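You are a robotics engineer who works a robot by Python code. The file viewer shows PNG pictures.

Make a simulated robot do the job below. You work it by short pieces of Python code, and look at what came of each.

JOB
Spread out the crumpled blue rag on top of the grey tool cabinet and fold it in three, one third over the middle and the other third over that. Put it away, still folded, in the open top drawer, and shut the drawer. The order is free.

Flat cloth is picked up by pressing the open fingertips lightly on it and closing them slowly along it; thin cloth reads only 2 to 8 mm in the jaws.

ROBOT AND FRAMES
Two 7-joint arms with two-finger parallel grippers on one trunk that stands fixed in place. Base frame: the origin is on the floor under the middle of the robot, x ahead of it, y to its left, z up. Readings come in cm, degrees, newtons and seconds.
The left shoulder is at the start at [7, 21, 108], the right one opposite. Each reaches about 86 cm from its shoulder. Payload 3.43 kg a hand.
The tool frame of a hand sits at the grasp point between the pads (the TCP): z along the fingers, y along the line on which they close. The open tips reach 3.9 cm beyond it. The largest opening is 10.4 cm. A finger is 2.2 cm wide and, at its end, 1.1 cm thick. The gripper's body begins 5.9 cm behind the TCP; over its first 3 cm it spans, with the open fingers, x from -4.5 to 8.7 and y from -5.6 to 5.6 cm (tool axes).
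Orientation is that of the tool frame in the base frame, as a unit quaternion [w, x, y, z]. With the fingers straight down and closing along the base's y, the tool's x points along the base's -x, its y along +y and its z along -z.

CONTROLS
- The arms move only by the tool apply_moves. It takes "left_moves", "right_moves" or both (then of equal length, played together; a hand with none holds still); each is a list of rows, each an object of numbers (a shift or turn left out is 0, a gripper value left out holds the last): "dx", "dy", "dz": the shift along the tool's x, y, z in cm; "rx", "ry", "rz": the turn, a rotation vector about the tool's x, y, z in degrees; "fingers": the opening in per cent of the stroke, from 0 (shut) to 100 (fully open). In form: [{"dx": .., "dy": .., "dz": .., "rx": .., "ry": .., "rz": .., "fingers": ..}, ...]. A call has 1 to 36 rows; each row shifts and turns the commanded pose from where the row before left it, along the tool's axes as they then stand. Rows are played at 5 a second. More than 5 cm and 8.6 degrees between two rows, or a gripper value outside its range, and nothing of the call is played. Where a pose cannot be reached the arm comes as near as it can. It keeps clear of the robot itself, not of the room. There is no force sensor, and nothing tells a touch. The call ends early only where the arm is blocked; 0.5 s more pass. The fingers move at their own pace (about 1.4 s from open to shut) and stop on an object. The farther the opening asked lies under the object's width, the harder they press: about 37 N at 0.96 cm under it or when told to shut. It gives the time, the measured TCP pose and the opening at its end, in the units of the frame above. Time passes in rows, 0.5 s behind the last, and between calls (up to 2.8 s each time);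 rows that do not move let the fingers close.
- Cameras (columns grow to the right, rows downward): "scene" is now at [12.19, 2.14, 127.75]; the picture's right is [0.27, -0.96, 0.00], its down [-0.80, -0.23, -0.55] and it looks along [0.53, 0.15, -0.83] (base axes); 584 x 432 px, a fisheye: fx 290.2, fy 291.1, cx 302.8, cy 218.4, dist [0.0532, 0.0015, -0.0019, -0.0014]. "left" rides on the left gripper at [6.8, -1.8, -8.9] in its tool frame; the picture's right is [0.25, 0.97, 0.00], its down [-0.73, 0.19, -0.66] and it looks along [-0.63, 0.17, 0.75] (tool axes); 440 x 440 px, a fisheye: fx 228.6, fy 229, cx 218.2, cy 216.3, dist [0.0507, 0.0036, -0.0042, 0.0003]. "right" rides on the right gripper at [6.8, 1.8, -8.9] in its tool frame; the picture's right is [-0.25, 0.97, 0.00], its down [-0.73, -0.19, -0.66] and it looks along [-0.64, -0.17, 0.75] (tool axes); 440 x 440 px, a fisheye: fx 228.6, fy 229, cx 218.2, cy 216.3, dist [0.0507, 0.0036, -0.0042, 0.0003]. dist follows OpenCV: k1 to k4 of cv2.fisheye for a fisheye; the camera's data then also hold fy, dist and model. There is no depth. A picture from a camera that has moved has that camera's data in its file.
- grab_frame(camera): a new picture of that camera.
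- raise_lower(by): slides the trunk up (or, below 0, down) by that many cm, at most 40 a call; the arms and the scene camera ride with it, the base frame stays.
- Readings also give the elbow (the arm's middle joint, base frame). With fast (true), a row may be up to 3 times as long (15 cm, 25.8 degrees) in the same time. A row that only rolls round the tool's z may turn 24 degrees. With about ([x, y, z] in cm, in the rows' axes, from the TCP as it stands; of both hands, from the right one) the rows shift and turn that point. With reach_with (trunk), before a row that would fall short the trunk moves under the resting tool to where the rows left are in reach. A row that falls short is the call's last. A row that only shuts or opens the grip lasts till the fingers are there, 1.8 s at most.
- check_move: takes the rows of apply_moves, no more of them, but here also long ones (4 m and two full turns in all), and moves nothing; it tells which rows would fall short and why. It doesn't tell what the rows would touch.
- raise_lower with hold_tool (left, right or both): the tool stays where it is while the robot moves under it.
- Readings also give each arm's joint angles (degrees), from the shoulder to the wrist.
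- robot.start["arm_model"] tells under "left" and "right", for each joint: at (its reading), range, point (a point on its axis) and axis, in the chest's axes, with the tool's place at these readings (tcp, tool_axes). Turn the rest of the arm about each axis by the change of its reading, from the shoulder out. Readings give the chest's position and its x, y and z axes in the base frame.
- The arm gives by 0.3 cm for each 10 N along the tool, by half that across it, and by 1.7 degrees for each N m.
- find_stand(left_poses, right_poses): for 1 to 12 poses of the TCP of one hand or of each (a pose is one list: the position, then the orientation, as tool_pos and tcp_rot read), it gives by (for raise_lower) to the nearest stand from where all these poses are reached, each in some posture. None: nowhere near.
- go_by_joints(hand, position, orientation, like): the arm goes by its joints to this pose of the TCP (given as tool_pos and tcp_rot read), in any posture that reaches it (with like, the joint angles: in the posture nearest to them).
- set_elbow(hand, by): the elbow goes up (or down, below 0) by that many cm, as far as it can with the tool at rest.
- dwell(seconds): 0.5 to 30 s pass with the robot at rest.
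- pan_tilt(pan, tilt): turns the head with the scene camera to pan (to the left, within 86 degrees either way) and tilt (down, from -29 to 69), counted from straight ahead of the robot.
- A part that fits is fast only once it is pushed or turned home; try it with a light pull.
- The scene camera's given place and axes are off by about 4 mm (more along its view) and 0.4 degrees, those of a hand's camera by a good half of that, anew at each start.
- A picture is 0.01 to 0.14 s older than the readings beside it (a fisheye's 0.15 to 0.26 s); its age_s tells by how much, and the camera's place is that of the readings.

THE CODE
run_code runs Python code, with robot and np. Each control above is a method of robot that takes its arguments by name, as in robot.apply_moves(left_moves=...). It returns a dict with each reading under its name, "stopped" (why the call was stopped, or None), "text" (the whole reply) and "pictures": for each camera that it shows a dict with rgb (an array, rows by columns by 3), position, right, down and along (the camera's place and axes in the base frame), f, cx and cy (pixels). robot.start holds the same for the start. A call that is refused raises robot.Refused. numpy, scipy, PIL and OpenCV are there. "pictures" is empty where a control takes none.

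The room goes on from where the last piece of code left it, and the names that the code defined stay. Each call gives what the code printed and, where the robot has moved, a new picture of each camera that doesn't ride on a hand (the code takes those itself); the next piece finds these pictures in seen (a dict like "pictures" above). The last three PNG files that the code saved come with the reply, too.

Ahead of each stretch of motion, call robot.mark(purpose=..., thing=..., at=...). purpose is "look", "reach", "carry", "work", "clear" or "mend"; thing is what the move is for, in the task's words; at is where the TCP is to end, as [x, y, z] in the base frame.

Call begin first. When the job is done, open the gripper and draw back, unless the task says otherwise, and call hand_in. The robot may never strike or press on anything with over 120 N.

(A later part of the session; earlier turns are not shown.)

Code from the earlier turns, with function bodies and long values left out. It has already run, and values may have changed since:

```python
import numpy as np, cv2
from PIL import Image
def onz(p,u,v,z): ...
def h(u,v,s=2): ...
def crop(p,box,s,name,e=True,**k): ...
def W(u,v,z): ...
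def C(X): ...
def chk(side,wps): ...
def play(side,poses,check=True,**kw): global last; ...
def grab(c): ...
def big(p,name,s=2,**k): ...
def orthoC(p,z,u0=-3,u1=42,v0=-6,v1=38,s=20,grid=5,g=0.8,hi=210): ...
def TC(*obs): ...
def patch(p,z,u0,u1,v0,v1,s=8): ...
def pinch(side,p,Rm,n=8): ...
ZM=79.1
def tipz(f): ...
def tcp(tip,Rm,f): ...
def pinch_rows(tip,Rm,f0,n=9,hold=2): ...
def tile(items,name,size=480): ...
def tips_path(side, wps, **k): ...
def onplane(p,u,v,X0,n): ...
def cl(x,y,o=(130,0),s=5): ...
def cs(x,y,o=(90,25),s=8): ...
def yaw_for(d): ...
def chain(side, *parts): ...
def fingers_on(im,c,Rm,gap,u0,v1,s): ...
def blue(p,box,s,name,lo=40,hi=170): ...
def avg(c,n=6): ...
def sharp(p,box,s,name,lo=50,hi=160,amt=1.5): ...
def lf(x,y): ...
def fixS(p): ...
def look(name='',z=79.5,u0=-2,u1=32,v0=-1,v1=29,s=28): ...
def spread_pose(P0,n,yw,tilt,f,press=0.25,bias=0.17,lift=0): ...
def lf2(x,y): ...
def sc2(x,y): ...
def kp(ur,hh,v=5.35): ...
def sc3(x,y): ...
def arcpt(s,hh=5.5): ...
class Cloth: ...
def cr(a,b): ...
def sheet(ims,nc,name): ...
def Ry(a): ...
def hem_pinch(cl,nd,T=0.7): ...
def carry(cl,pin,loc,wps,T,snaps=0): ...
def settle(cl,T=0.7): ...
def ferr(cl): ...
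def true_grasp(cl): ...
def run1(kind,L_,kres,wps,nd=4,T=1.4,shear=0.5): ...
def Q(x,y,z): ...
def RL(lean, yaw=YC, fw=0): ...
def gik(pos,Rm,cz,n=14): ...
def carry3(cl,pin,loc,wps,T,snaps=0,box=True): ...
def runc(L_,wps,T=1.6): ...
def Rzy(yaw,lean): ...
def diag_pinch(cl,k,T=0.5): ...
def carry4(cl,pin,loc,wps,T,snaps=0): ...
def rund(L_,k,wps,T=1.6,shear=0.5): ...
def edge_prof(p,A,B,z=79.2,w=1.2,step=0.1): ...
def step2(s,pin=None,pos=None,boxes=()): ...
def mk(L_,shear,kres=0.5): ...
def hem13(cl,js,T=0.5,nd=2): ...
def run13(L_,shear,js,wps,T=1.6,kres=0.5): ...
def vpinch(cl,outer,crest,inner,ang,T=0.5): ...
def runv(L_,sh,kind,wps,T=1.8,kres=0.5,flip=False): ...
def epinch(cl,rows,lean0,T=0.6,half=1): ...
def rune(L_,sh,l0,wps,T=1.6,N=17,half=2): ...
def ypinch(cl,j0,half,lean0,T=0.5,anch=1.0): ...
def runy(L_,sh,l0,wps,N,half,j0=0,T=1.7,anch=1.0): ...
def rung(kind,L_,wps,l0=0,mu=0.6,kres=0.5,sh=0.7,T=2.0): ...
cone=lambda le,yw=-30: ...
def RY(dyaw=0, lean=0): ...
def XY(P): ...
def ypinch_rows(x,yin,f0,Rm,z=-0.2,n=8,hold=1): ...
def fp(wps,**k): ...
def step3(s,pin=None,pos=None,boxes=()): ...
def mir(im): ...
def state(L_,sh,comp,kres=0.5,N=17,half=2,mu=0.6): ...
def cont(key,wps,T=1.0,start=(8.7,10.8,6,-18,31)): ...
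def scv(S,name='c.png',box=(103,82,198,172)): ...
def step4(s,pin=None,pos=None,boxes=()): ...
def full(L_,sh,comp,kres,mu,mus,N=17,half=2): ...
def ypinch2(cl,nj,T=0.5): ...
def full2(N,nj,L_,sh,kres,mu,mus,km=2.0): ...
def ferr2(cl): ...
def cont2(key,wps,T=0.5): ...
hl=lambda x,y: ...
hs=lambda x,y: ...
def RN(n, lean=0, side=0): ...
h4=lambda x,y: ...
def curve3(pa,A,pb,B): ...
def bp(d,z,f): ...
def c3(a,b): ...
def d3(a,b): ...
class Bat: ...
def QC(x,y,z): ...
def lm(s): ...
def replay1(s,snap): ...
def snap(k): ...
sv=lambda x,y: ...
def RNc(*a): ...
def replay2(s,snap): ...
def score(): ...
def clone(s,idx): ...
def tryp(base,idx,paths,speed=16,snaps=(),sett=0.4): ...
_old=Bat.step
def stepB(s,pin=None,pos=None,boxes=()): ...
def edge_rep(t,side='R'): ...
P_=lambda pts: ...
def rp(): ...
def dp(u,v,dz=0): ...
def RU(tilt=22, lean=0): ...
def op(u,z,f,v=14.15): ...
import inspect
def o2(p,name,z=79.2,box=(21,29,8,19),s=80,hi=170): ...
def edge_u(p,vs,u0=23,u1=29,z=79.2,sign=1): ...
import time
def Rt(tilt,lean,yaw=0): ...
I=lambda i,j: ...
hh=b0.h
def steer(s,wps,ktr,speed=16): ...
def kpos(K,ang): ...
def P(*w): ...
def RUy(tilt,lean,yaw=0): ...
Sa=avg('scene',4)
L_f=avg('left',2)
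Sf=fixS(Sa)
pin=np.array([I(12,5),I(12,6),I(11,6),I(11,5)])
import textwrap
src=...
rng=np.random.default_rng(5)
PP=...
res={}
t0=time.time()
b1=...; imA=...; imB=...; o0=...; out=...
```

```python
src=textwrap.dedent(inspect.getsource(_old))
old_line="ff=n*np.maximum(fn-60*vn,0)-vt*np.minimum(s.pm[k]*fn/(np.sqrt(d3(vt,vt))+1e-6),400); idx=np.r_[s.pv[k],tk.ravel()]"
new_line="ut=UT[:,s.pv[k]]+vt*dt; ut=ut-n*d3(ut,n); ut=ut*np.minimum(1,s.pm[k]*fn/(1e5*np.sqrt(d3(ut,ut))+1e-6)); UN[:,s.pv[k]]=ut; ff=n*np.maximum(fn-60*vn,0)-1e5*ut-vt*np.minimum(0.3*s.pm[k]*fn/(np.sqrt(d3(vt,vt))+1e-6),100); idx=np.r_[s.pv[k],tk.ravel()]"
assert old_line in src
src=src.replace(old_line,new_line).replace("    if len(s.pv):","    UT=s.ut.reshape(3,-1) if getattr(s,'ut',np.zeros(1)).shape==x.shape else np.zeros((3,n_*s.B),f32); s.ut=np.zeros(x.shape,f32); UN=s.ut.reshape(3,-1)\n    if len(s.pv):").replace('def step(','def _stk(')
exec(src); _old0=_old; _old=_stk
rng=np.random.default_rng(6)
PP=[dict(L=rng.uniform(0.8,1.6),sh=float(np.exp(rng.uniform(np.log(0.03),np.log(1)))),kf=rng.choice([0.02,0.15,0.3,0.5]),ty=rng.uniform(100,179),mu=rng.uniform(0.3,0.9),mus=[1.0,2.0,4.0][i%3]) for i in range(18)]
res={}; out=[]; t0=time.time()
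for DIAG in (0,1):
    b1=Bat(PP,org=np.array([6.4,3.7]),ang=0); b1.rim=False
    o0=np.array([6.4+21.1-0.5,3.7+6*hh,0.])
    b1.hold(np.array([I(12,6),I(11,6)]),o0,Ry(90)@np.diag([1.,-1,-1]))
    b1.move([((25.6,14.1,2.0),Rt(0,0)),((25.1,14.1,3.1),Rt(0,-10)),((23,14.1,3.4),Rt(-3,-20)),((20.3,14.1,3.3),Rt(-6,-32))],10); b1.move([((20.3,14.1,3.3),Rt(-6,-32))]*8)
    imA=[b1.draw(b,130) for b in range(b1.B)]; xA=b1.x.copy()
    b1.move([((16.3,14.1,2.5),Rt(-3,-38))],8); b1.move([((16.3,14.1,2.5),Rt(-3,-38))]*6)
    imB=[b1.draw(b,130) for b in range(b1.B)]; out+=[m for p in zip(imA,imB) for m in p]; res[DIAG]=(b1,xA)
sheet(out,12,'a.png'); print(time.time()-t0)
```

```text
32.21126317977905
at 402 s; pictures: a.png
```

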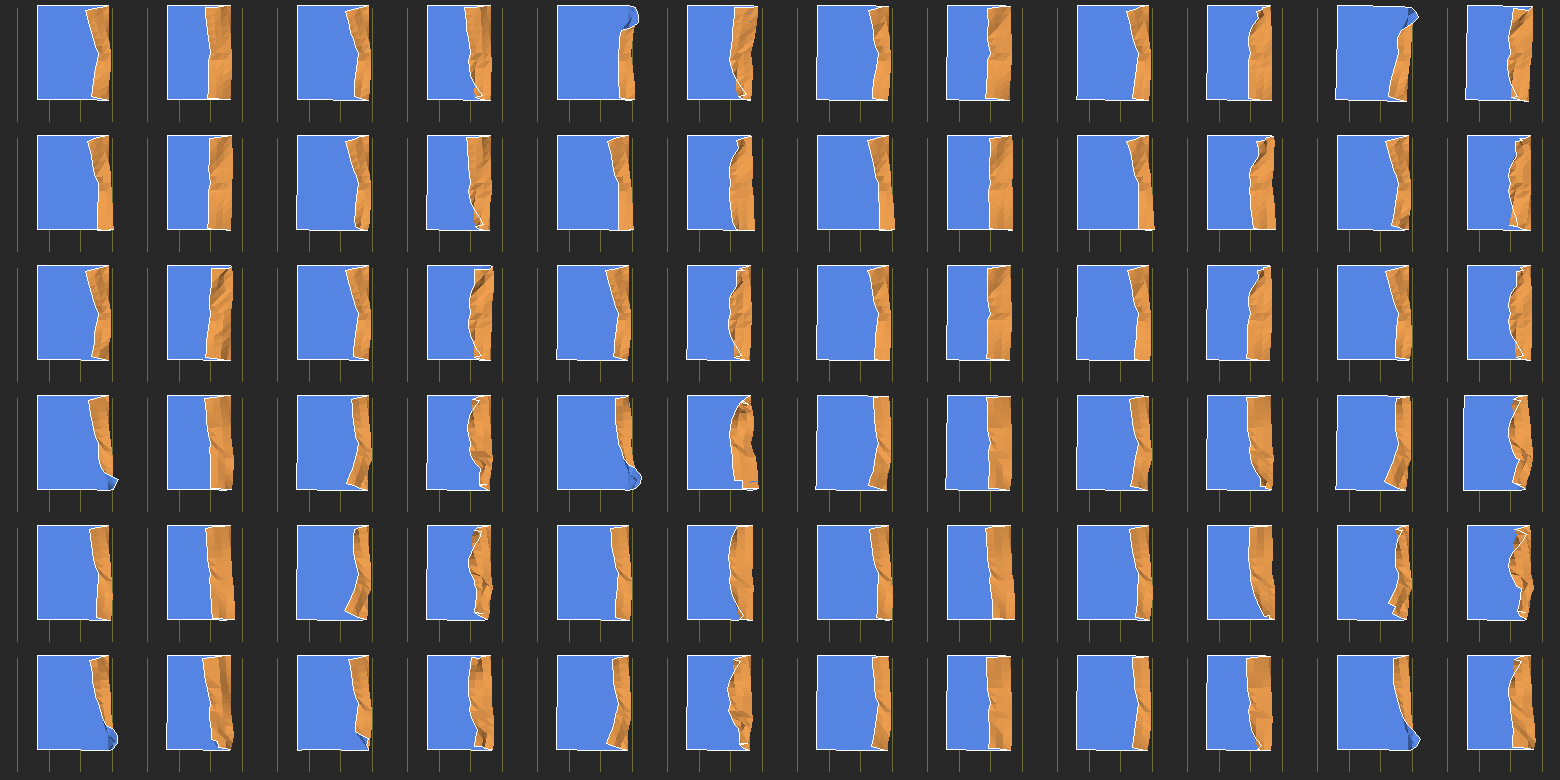

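```python
r=play('left',tips_path('left',[(W(18.0,13.9,ZM+4.6),RU(23,-35),0),(W(19.3,13.9,ZM+6.5),RU(24,-30),0)],nmin=6))
L_f=grab('left'); L_f=grab('left')
big(L_f,'b.png',hi=190)
Sa=avg('scene',3); crop(Sa,(130,73,215,153),12,'a.png',lo=0,hi=150,g=0.9)
```

```text
t=403.6 left pos [59.17 49.71 87.65] cab [18.26 12.88 87.65] err [-0.11 -0.07  0.3 ] aerr 0.7 gap 0.16 q [-49.6, 110.5, 46.0, 90.8, -47.0, 2.3, 162.9] chest z 103.09 stopped None
at 404 s; pictures: scene, b.png, a.png
```

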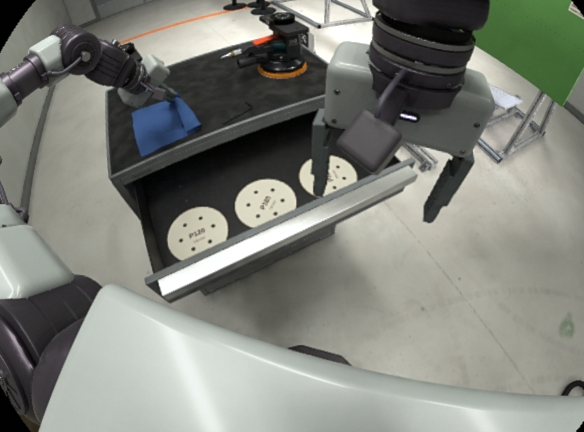

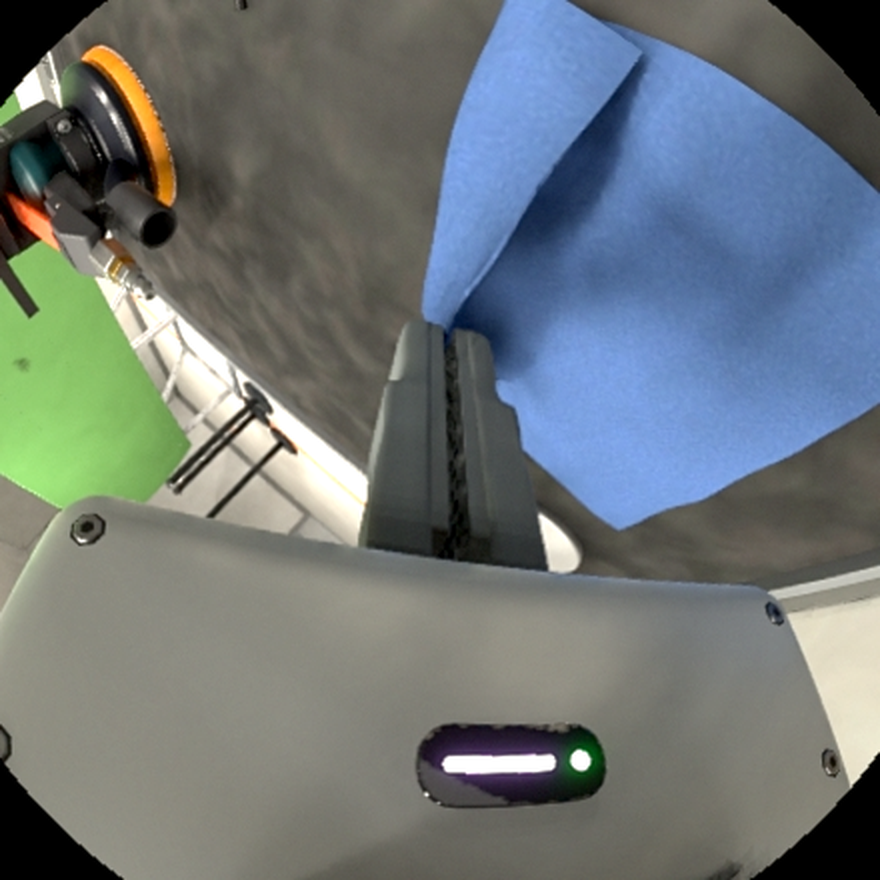

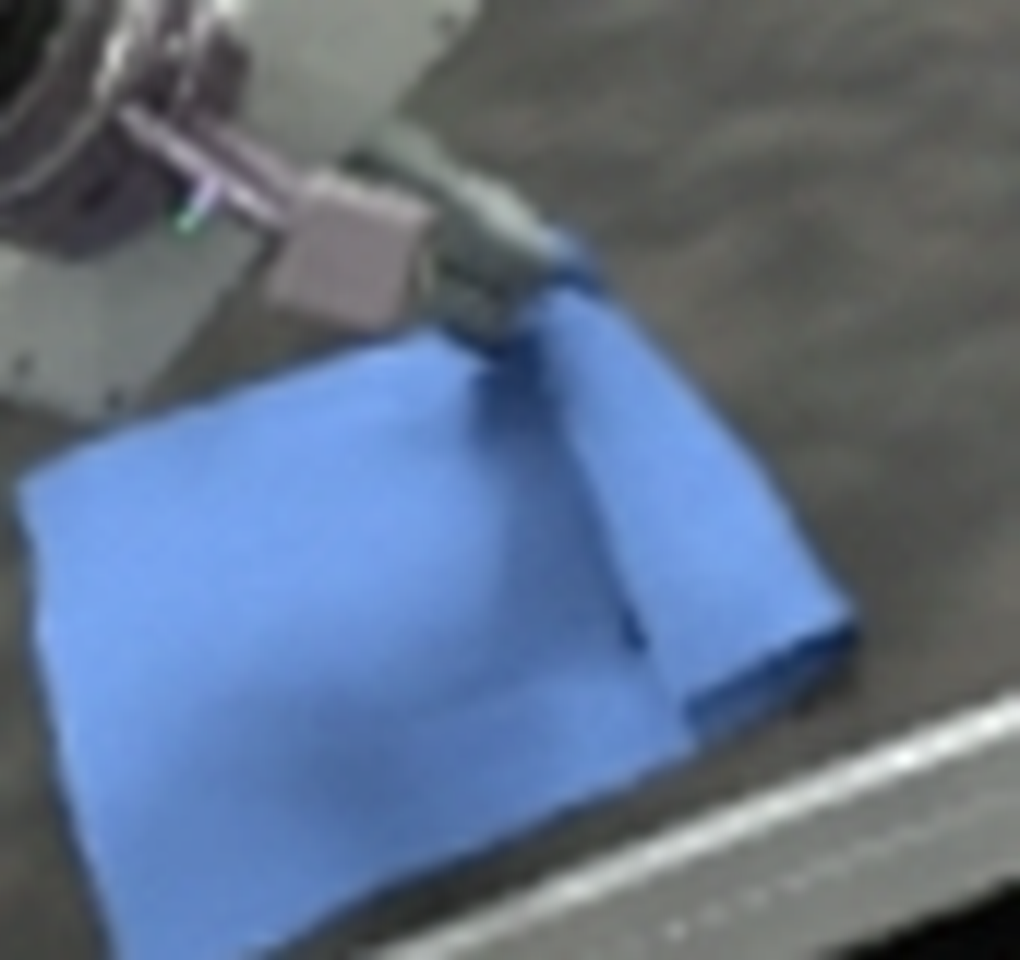

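```python
Sf=fixS(Sa)
print('K3',TC((L_f,*h(641,52)),(Sf,130+688/12-0.5,73+712/12-0.5)))
for zz in (79.3,80,81): print(zz,C(onz(Sf,130+855/12-0.5,73+612/12-0.5,zz)).round(1),C(onz(Sf,130+570/12-0.5,73+230/12-0.5,zz)).round(1))
print('left corners',C(onz(Sf,130+18/12-0.5,73+488/12-0.5,79.2)).round(1),C(onz(L_f,*h(620,529),79.2)).round(1))
orthoC(Sf,79.3,u0=2,u1=32,v0=0,v1=30,s=30,hi=150,g=1).save('c.png')
im=np.array(orthoC(L_f,79.3,u0=2,u1=32,v0=0,v1=30,s=30,hi=190,g=1)).astype(np.float32)
im=im+1.5*(cv2.GaussianBlur(im,(0,0),2)-cv2.GaussianBlur(im,(0,0),14))
Image.fromarray(np.clip(im,0,255).astype(np.uint8)).save('b.png')
```

```text
K3 (array([19.58,  5.73, 79.51]), [0.11, 0.11])
79.3 [23.4  7.1 79.3] [20.8 26.8 79.3]
80 [23.3  6.2 80. ] [20.8 25.5 80. ]
81 [23.3  4.8 81. ] [20.7 23.7 81. ]
left corners [ 6.2 25.2 79.2] [ 7.  25.4 79.2]
at 404 s; pictures: c.png, b.png
```

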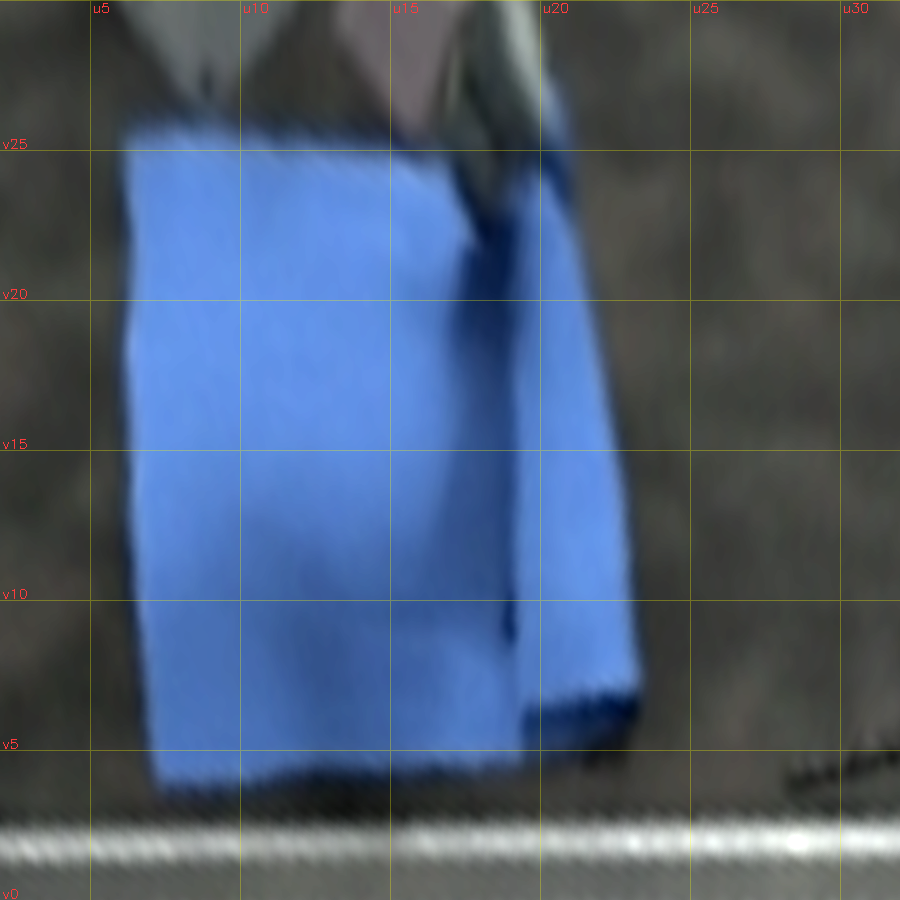

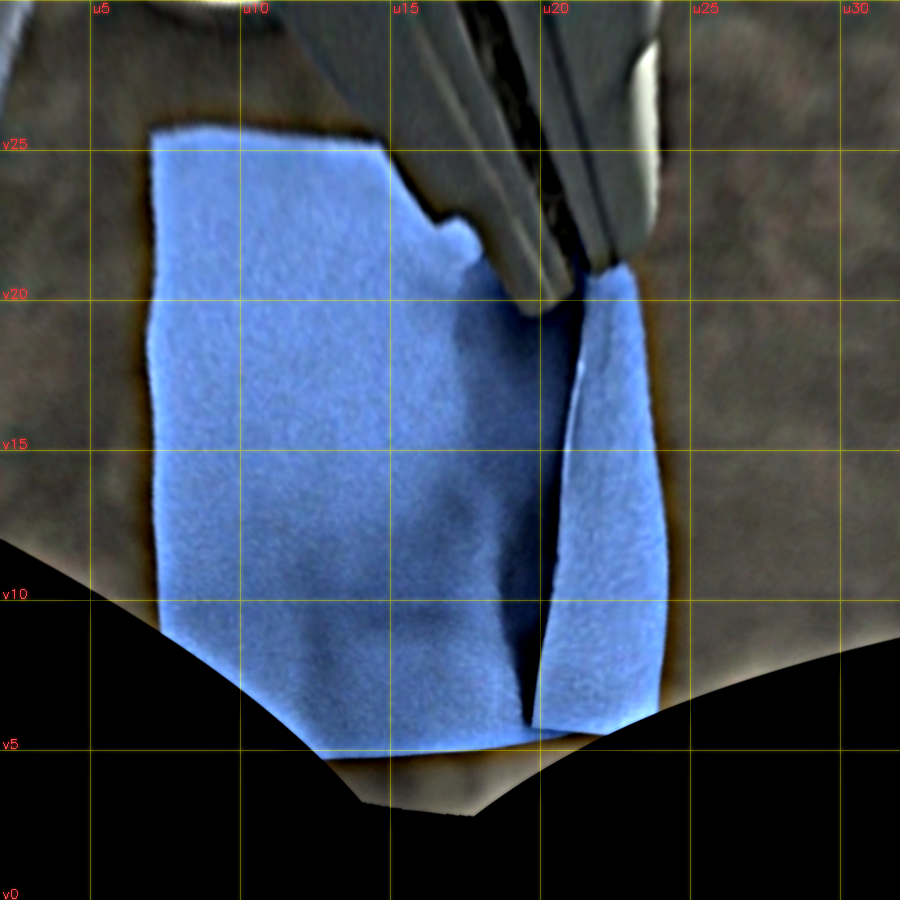

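```python
r=play('left',tips_path('left',[(W(15.8,13.9,ZM+6.2),RU(22,-34),0)],nmin=5))
L_f=grab('left'); L_f=grab('left')
big(L_f,'b.png',hi=190)
Sa=avg('scene',3); crop(Sa,(125,73,210,158),11,'a.png',lo=0,hi=150,g=0.9)
orthoC(fixS(Sa),79.3,u0=2,u1=32,v0=0,v1=30,s=30,hi=150,g=1).save('c.png')
```

```text
t=405.3 left pos [56.76 52.38 87.07] cab [14.67 13.01 87.07] err [-0.03 -0.05  0.07] aerr 0.3 gap 0.16 q [-47.0, 103.9, 45.3, 89.5, -47.0, 7.0, 156.8] chest z 103.09 stopped None
at 405 s; pictures: scene, b.png, a.png, c.png
```

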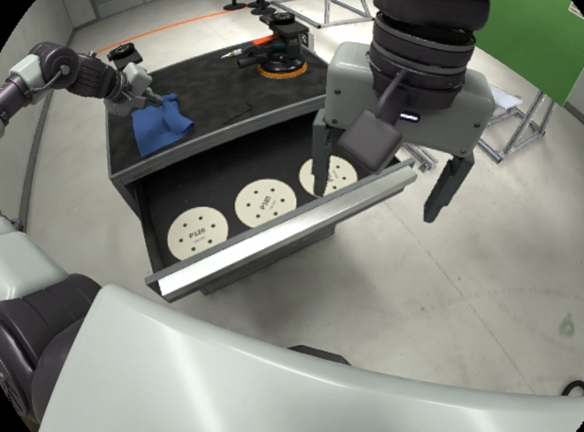

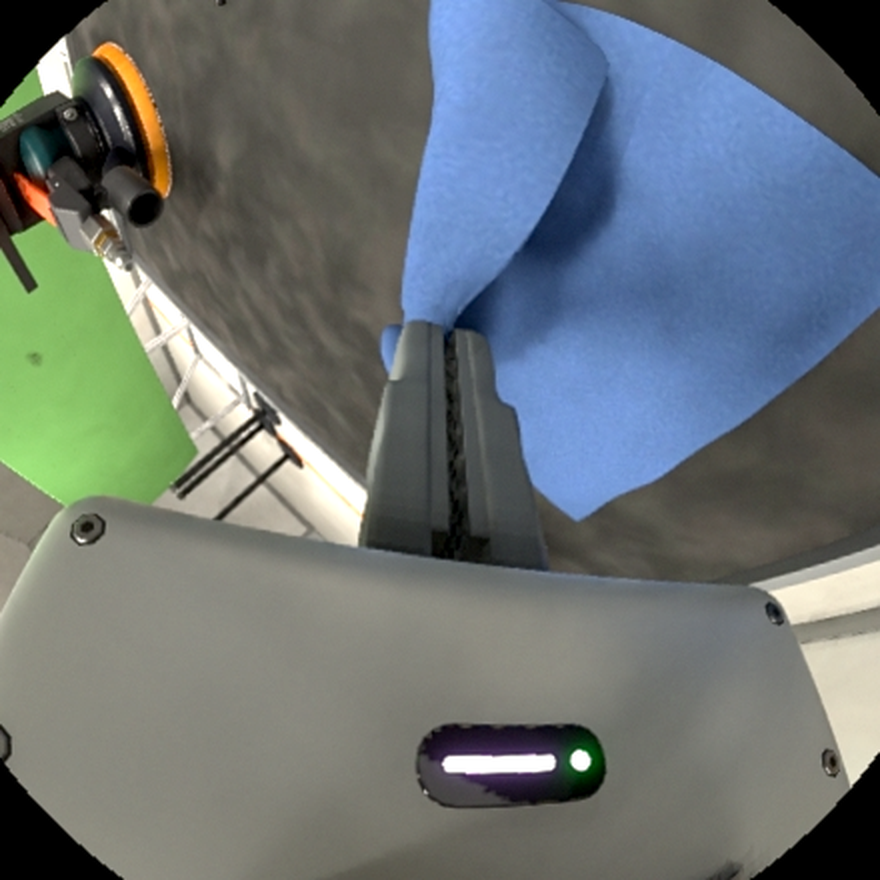

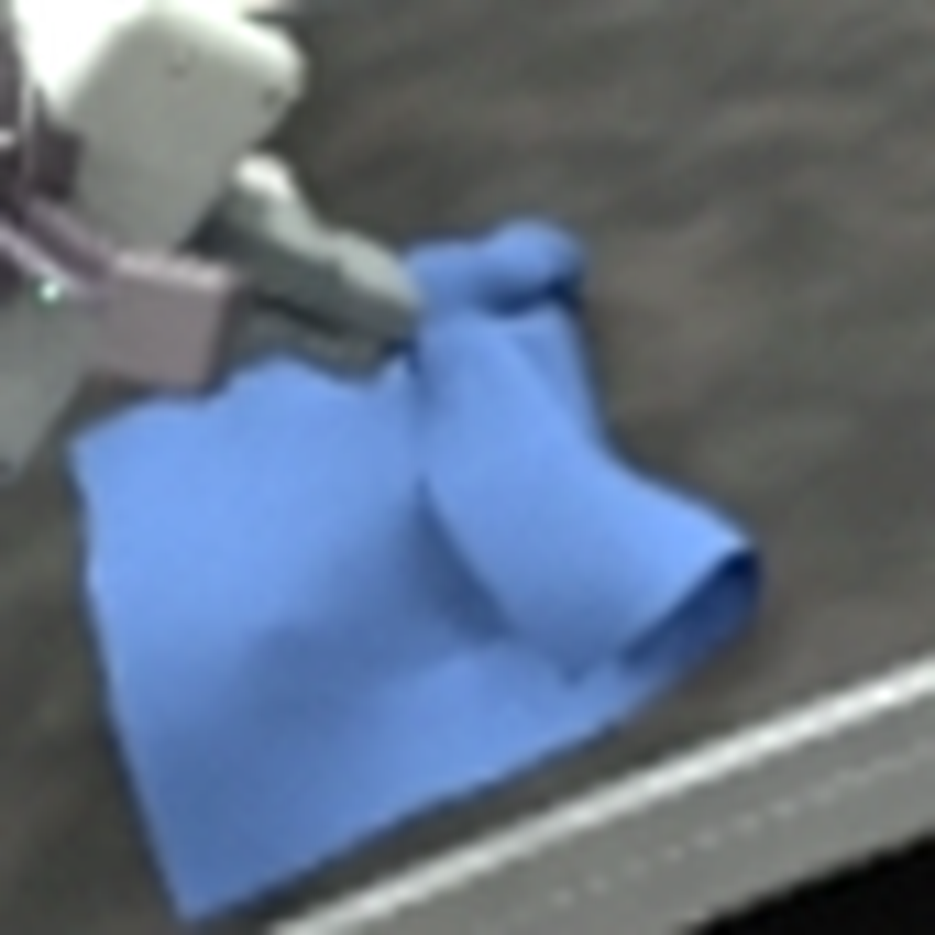

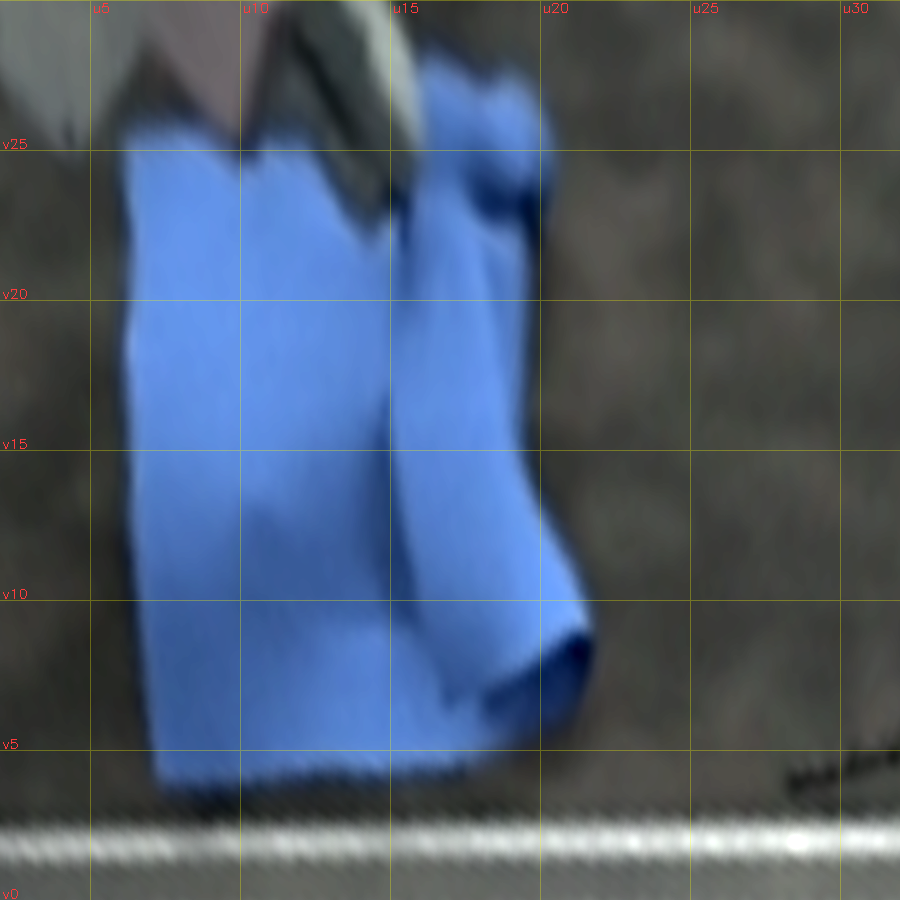

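```python
Sa=avg('scene',8); Sf=fixS(Sa); L_f=avg('left',4)
def shp(p,box,s,name,ch=2,lo=20,k=1.9,amt=1.5):
    im=np.array(Image.fromarray(p['rgb'][...,ch].astype(np.float32)).crop(box).resize(((box[2]-box[0])*s,(box[3]-box[1])*s),Image.LANCZOS))
    g=im+amt*(cv2.GaussianBlur(im,(0,0),0.3*s)-cv2.GaussianBlur(im,(0,0),1.8*s)); Image.fromarray(np.clip((g-lo)*k,0,255).astype(np.uint8)).save(name)
shp(Sa,(150,86,202,146),16,'a.png',k=1.5)
shp(L_f,(200,0,340,140),6,'b.png',k=1.2,lo=30,amt=2.5)
print(TC((L_f,*h(608,68)),(Sf,125+572/11-0.5,73+682/11-0.5)))
```

```text
(array([16.95,  6.42, 79.43]), [0.07, 0.07])
at 405 s; pictures: a.png, b.png
```

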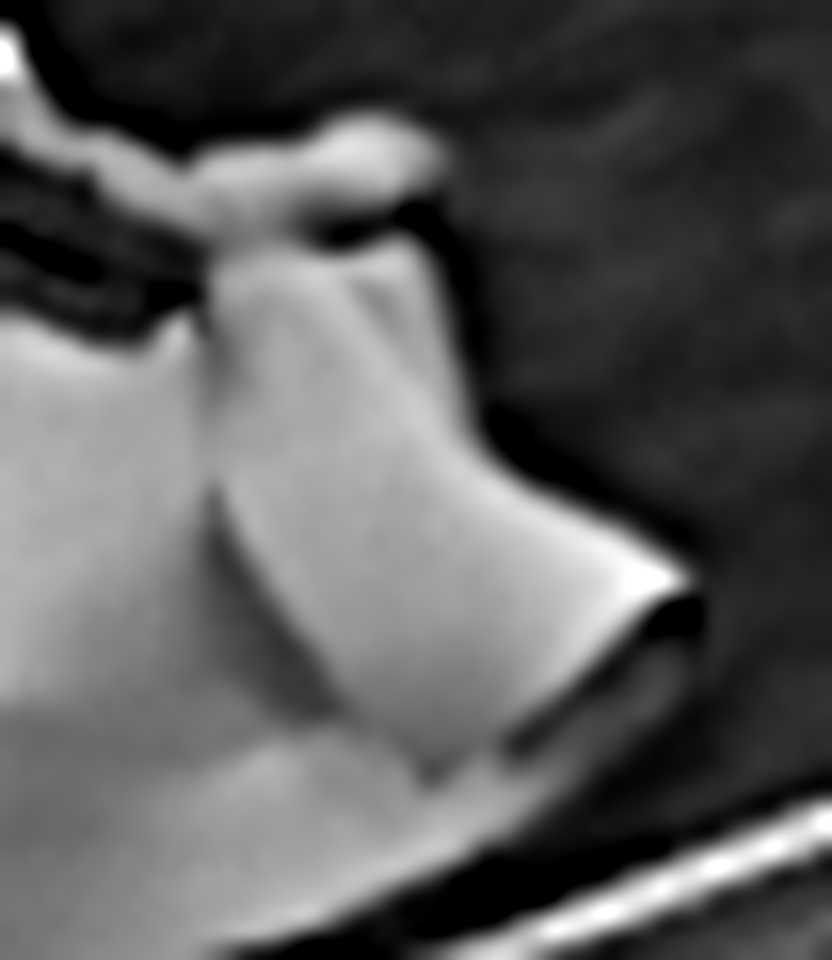

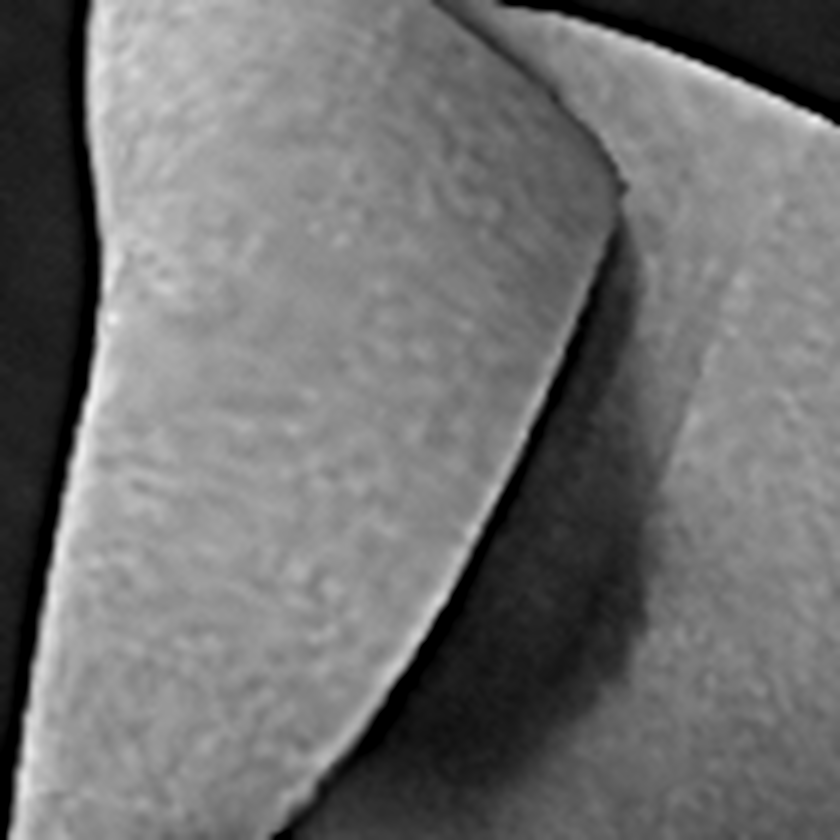

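```python
r=play('left',tips_path('left',[(W(14.6,13.9,ZM+6.9),RU(21,-36),0),(W(12.6,13.9,ZM+6.7),RU(20,-38),0)],nmin=6))
L_f=grab('left'); L_f=grab('left')
big(L_f,'b.png',hi=190)
Sa=avg('scene',4); crop(Sa,(120,73,205,163),11,'a.png',lo=0,hi=150,g=0.9)
orthoC(fixS(Sa),79.3,u0=2,u1=32,v0=0,v1=30,s=30,hi=150,g=1).save('c.png')
```

```text
t=407.0 left pos [54.44 54.91 87.42] cab [11.24 13.12 87.42] err [-0.08  0.04 -0.01] aerr 0.3 gap 0.16 q [-43.4, 98.3, 45.4, 86.9, -49.3, 12.4, 151.1] chest z 103.09 stopped None
at 407 s; pictures: scene, b.png, a.png, c.png
```

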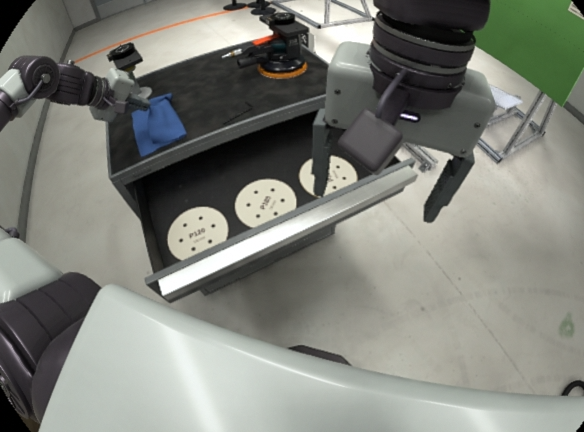

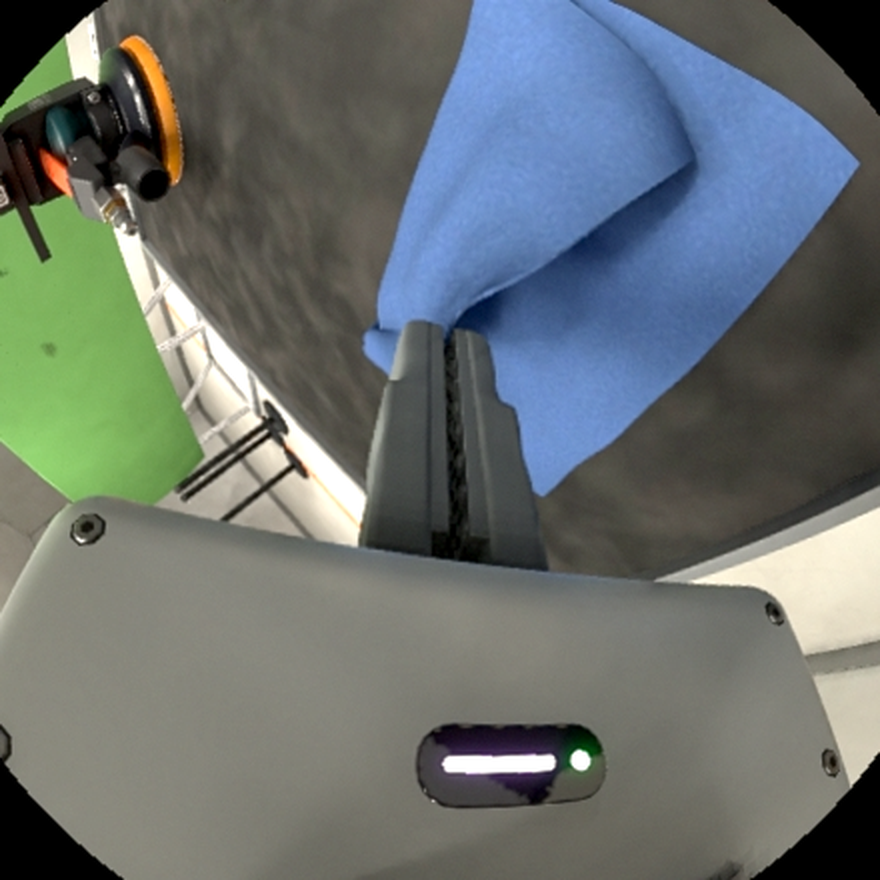

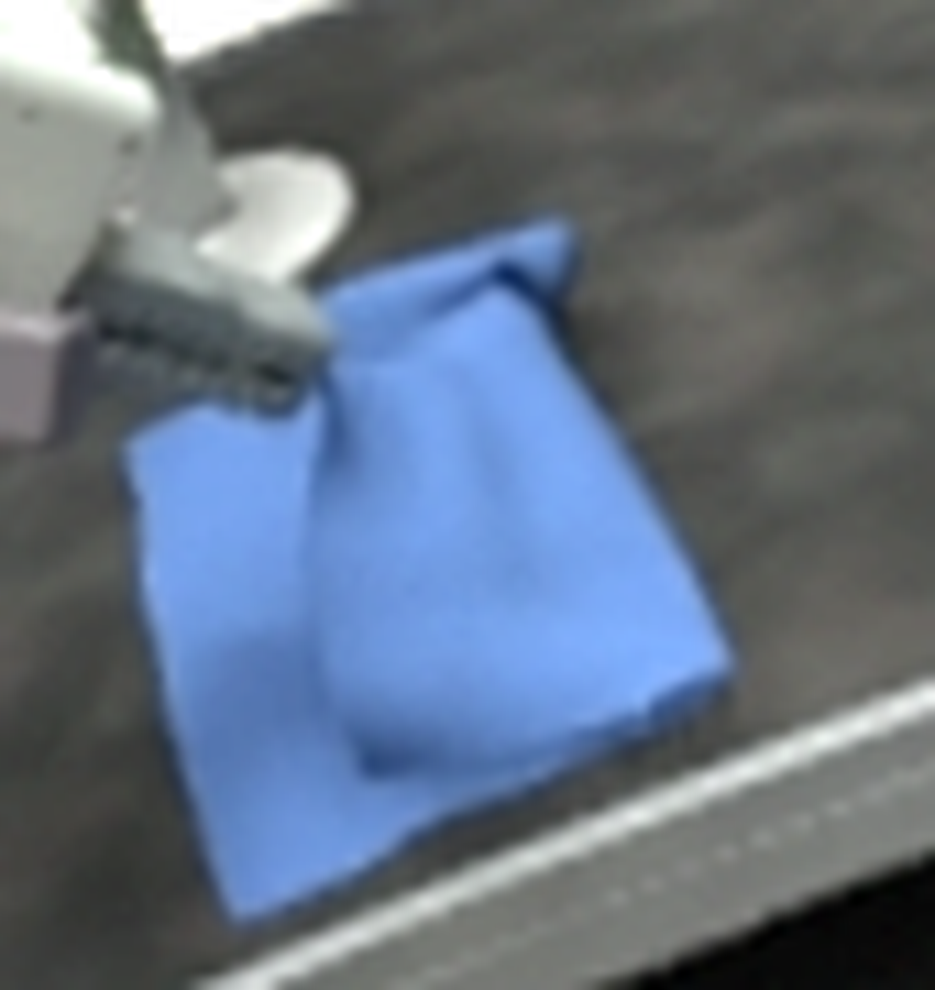

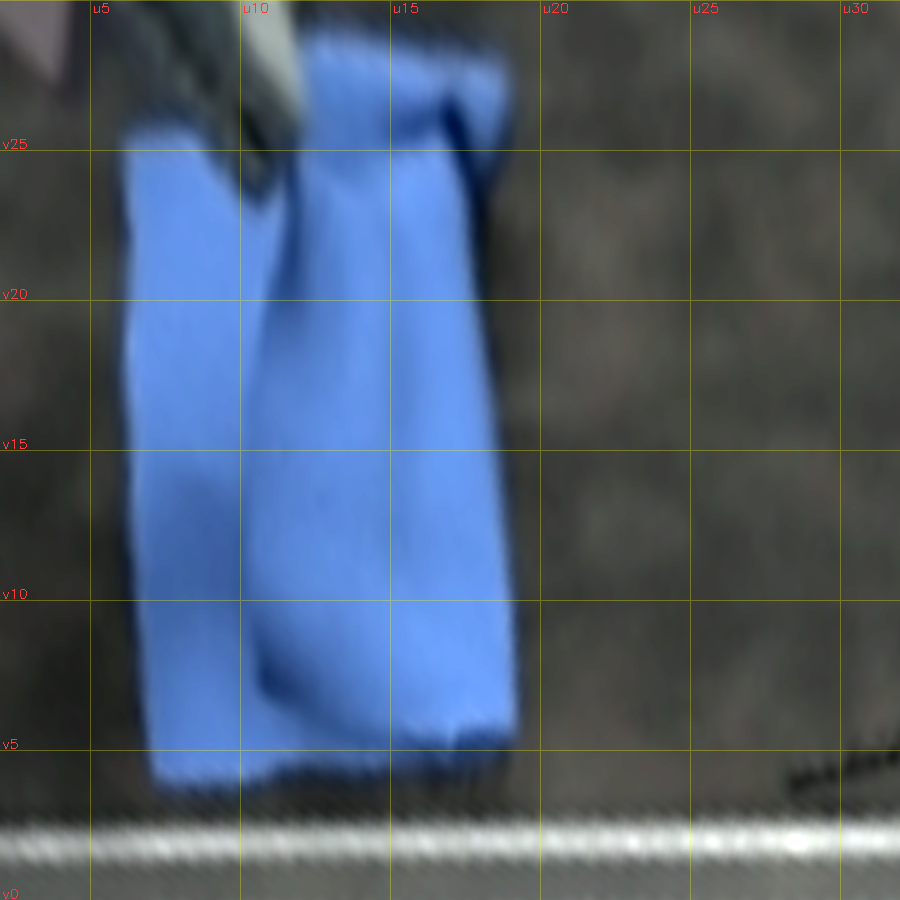

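```python
print('K3',TC((L_f,*h(694,160)),(fixS(Sa),120+368/11-0.5,73+775/11-0.5)))
r=play('left',tips_path('left',[(W(14.0,13.9,ZM+5.6),RU(21,-38),0),(W(14.6,13.9,ZM+4.0),RU(21,-38),0)],nmin=6))
L_f=grab('left'); L_f=grab('left')
big(L_f,'b.png',hi=190)
Sa=avg('scene',4); crop(Sa,(120,73,205,163),11,'a.png',lo=0,hi=150,g=0.9)
orthoC(fixS(Sa),79.3,u0=2,u1=32,v0=0,v1=30,s=30,hi=150,g=1).save('c.png')
```

```text
K3 (array([10.79,  6.95, 79.38]), [0.06, 0.06])
t=408.7 left pos [55.82 53.4  84.78] cab [13.28 13.05 84.78] err [-0.07 -0.    0.06] aerr 0.5 gap 0.16 q [-48.5, 99.9, 43.6, 88.8, -41.3, 9.9, 154.6] chest z 103.09 stopped None
at 409 s; pictures: scene, b.png, a.png, c.png
```

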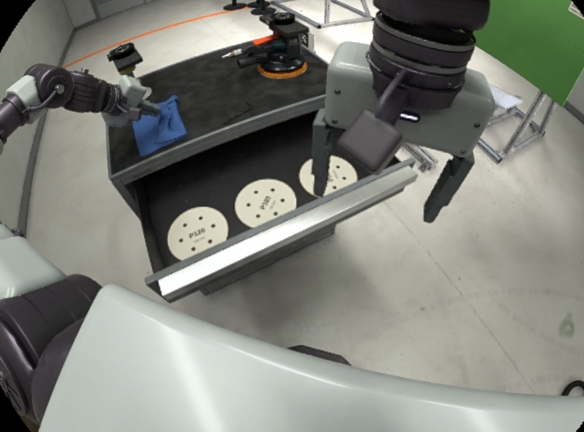

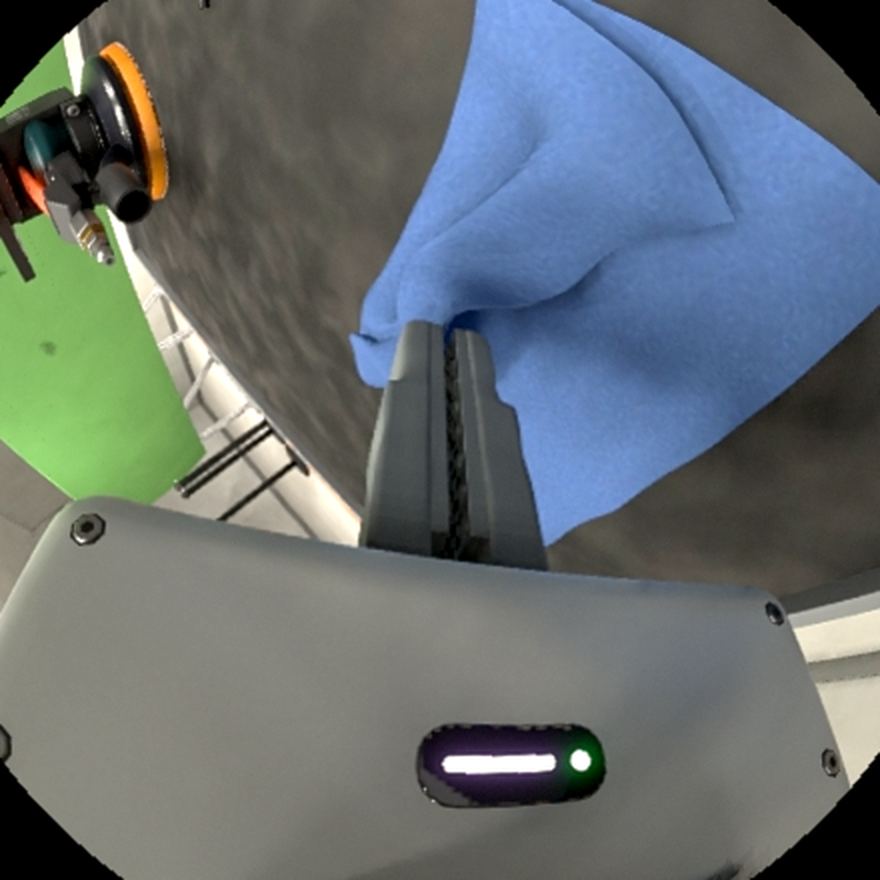

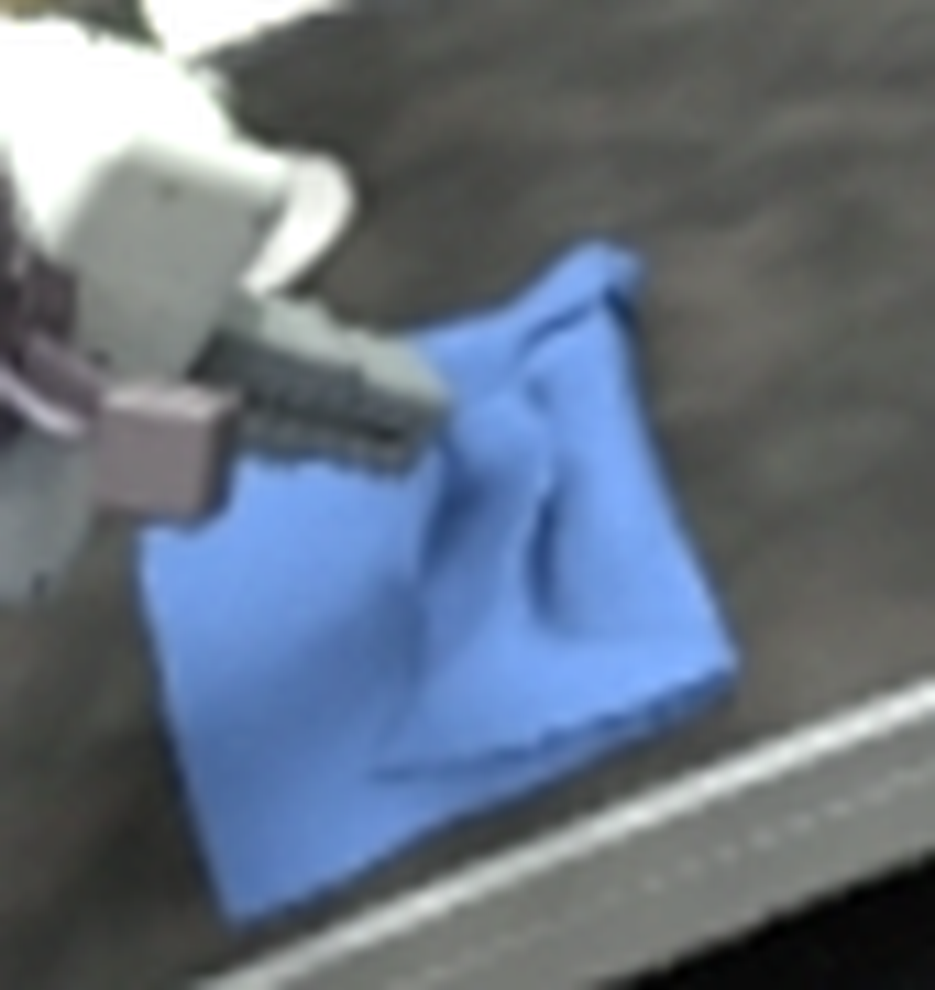

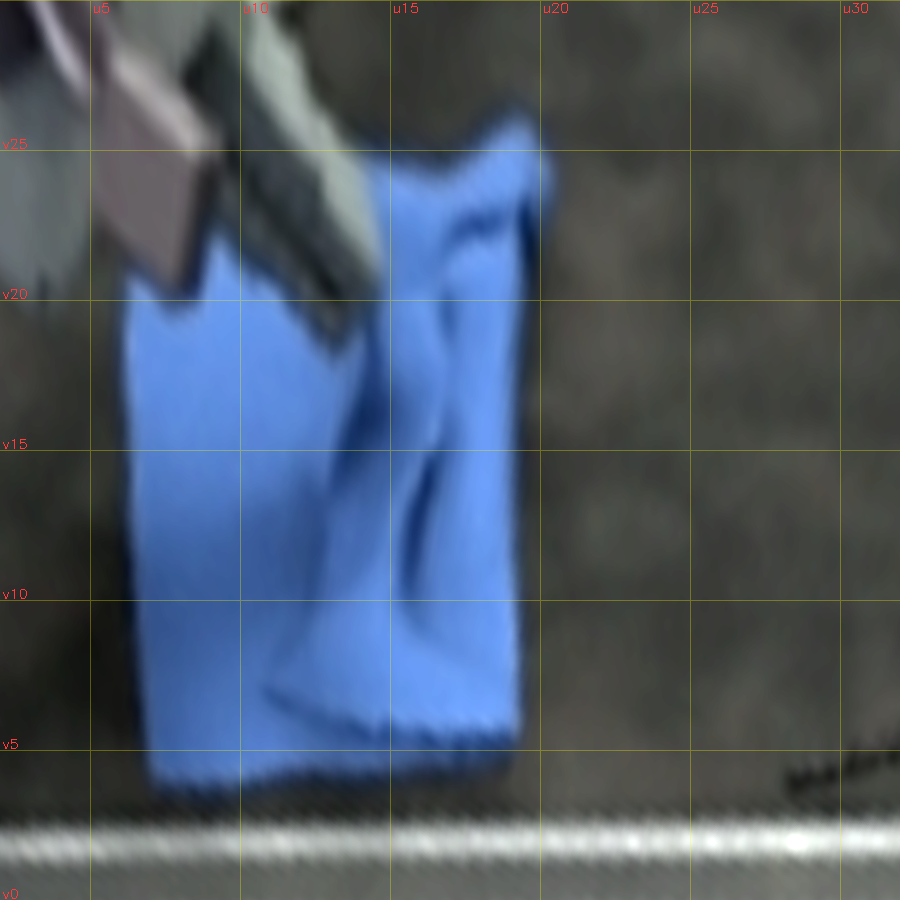

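```python
r=play('left',tips_path('left',[(W(15.2,13.9,ZM+5.6),RU(22,-36),0),(W(16.8,13.9,ZM+6.6),RU(23,-33),0)],nmin=5))
L_f=grab('left'); L_f=grab('left')
big(L_f,'b.png',hi=190)
Sa=avg('scene',4); crop(Sa,(120,73,205,163),11,'a.png',lo=0,hi=150,g=0.9)
orthoC(fixS(Sa),79.3,u0=2,u1=32,v0=0,v1=30,s=30,hi=150,g=1).save('c.png')
```

```text
t=410.0 left pos [57.29 51.71 87.69] cab [15.52 12.93 87.69] err [-0.2   0.05  0.29] aerr 0.5 gap 0.16 q [-46.0, 105.7, 44.0, 90.6, -46.7, 5.4, 159.0] chest z 103.09 stopped None
at 410 s; pictures: scene, b.png, a.png, c.png
```

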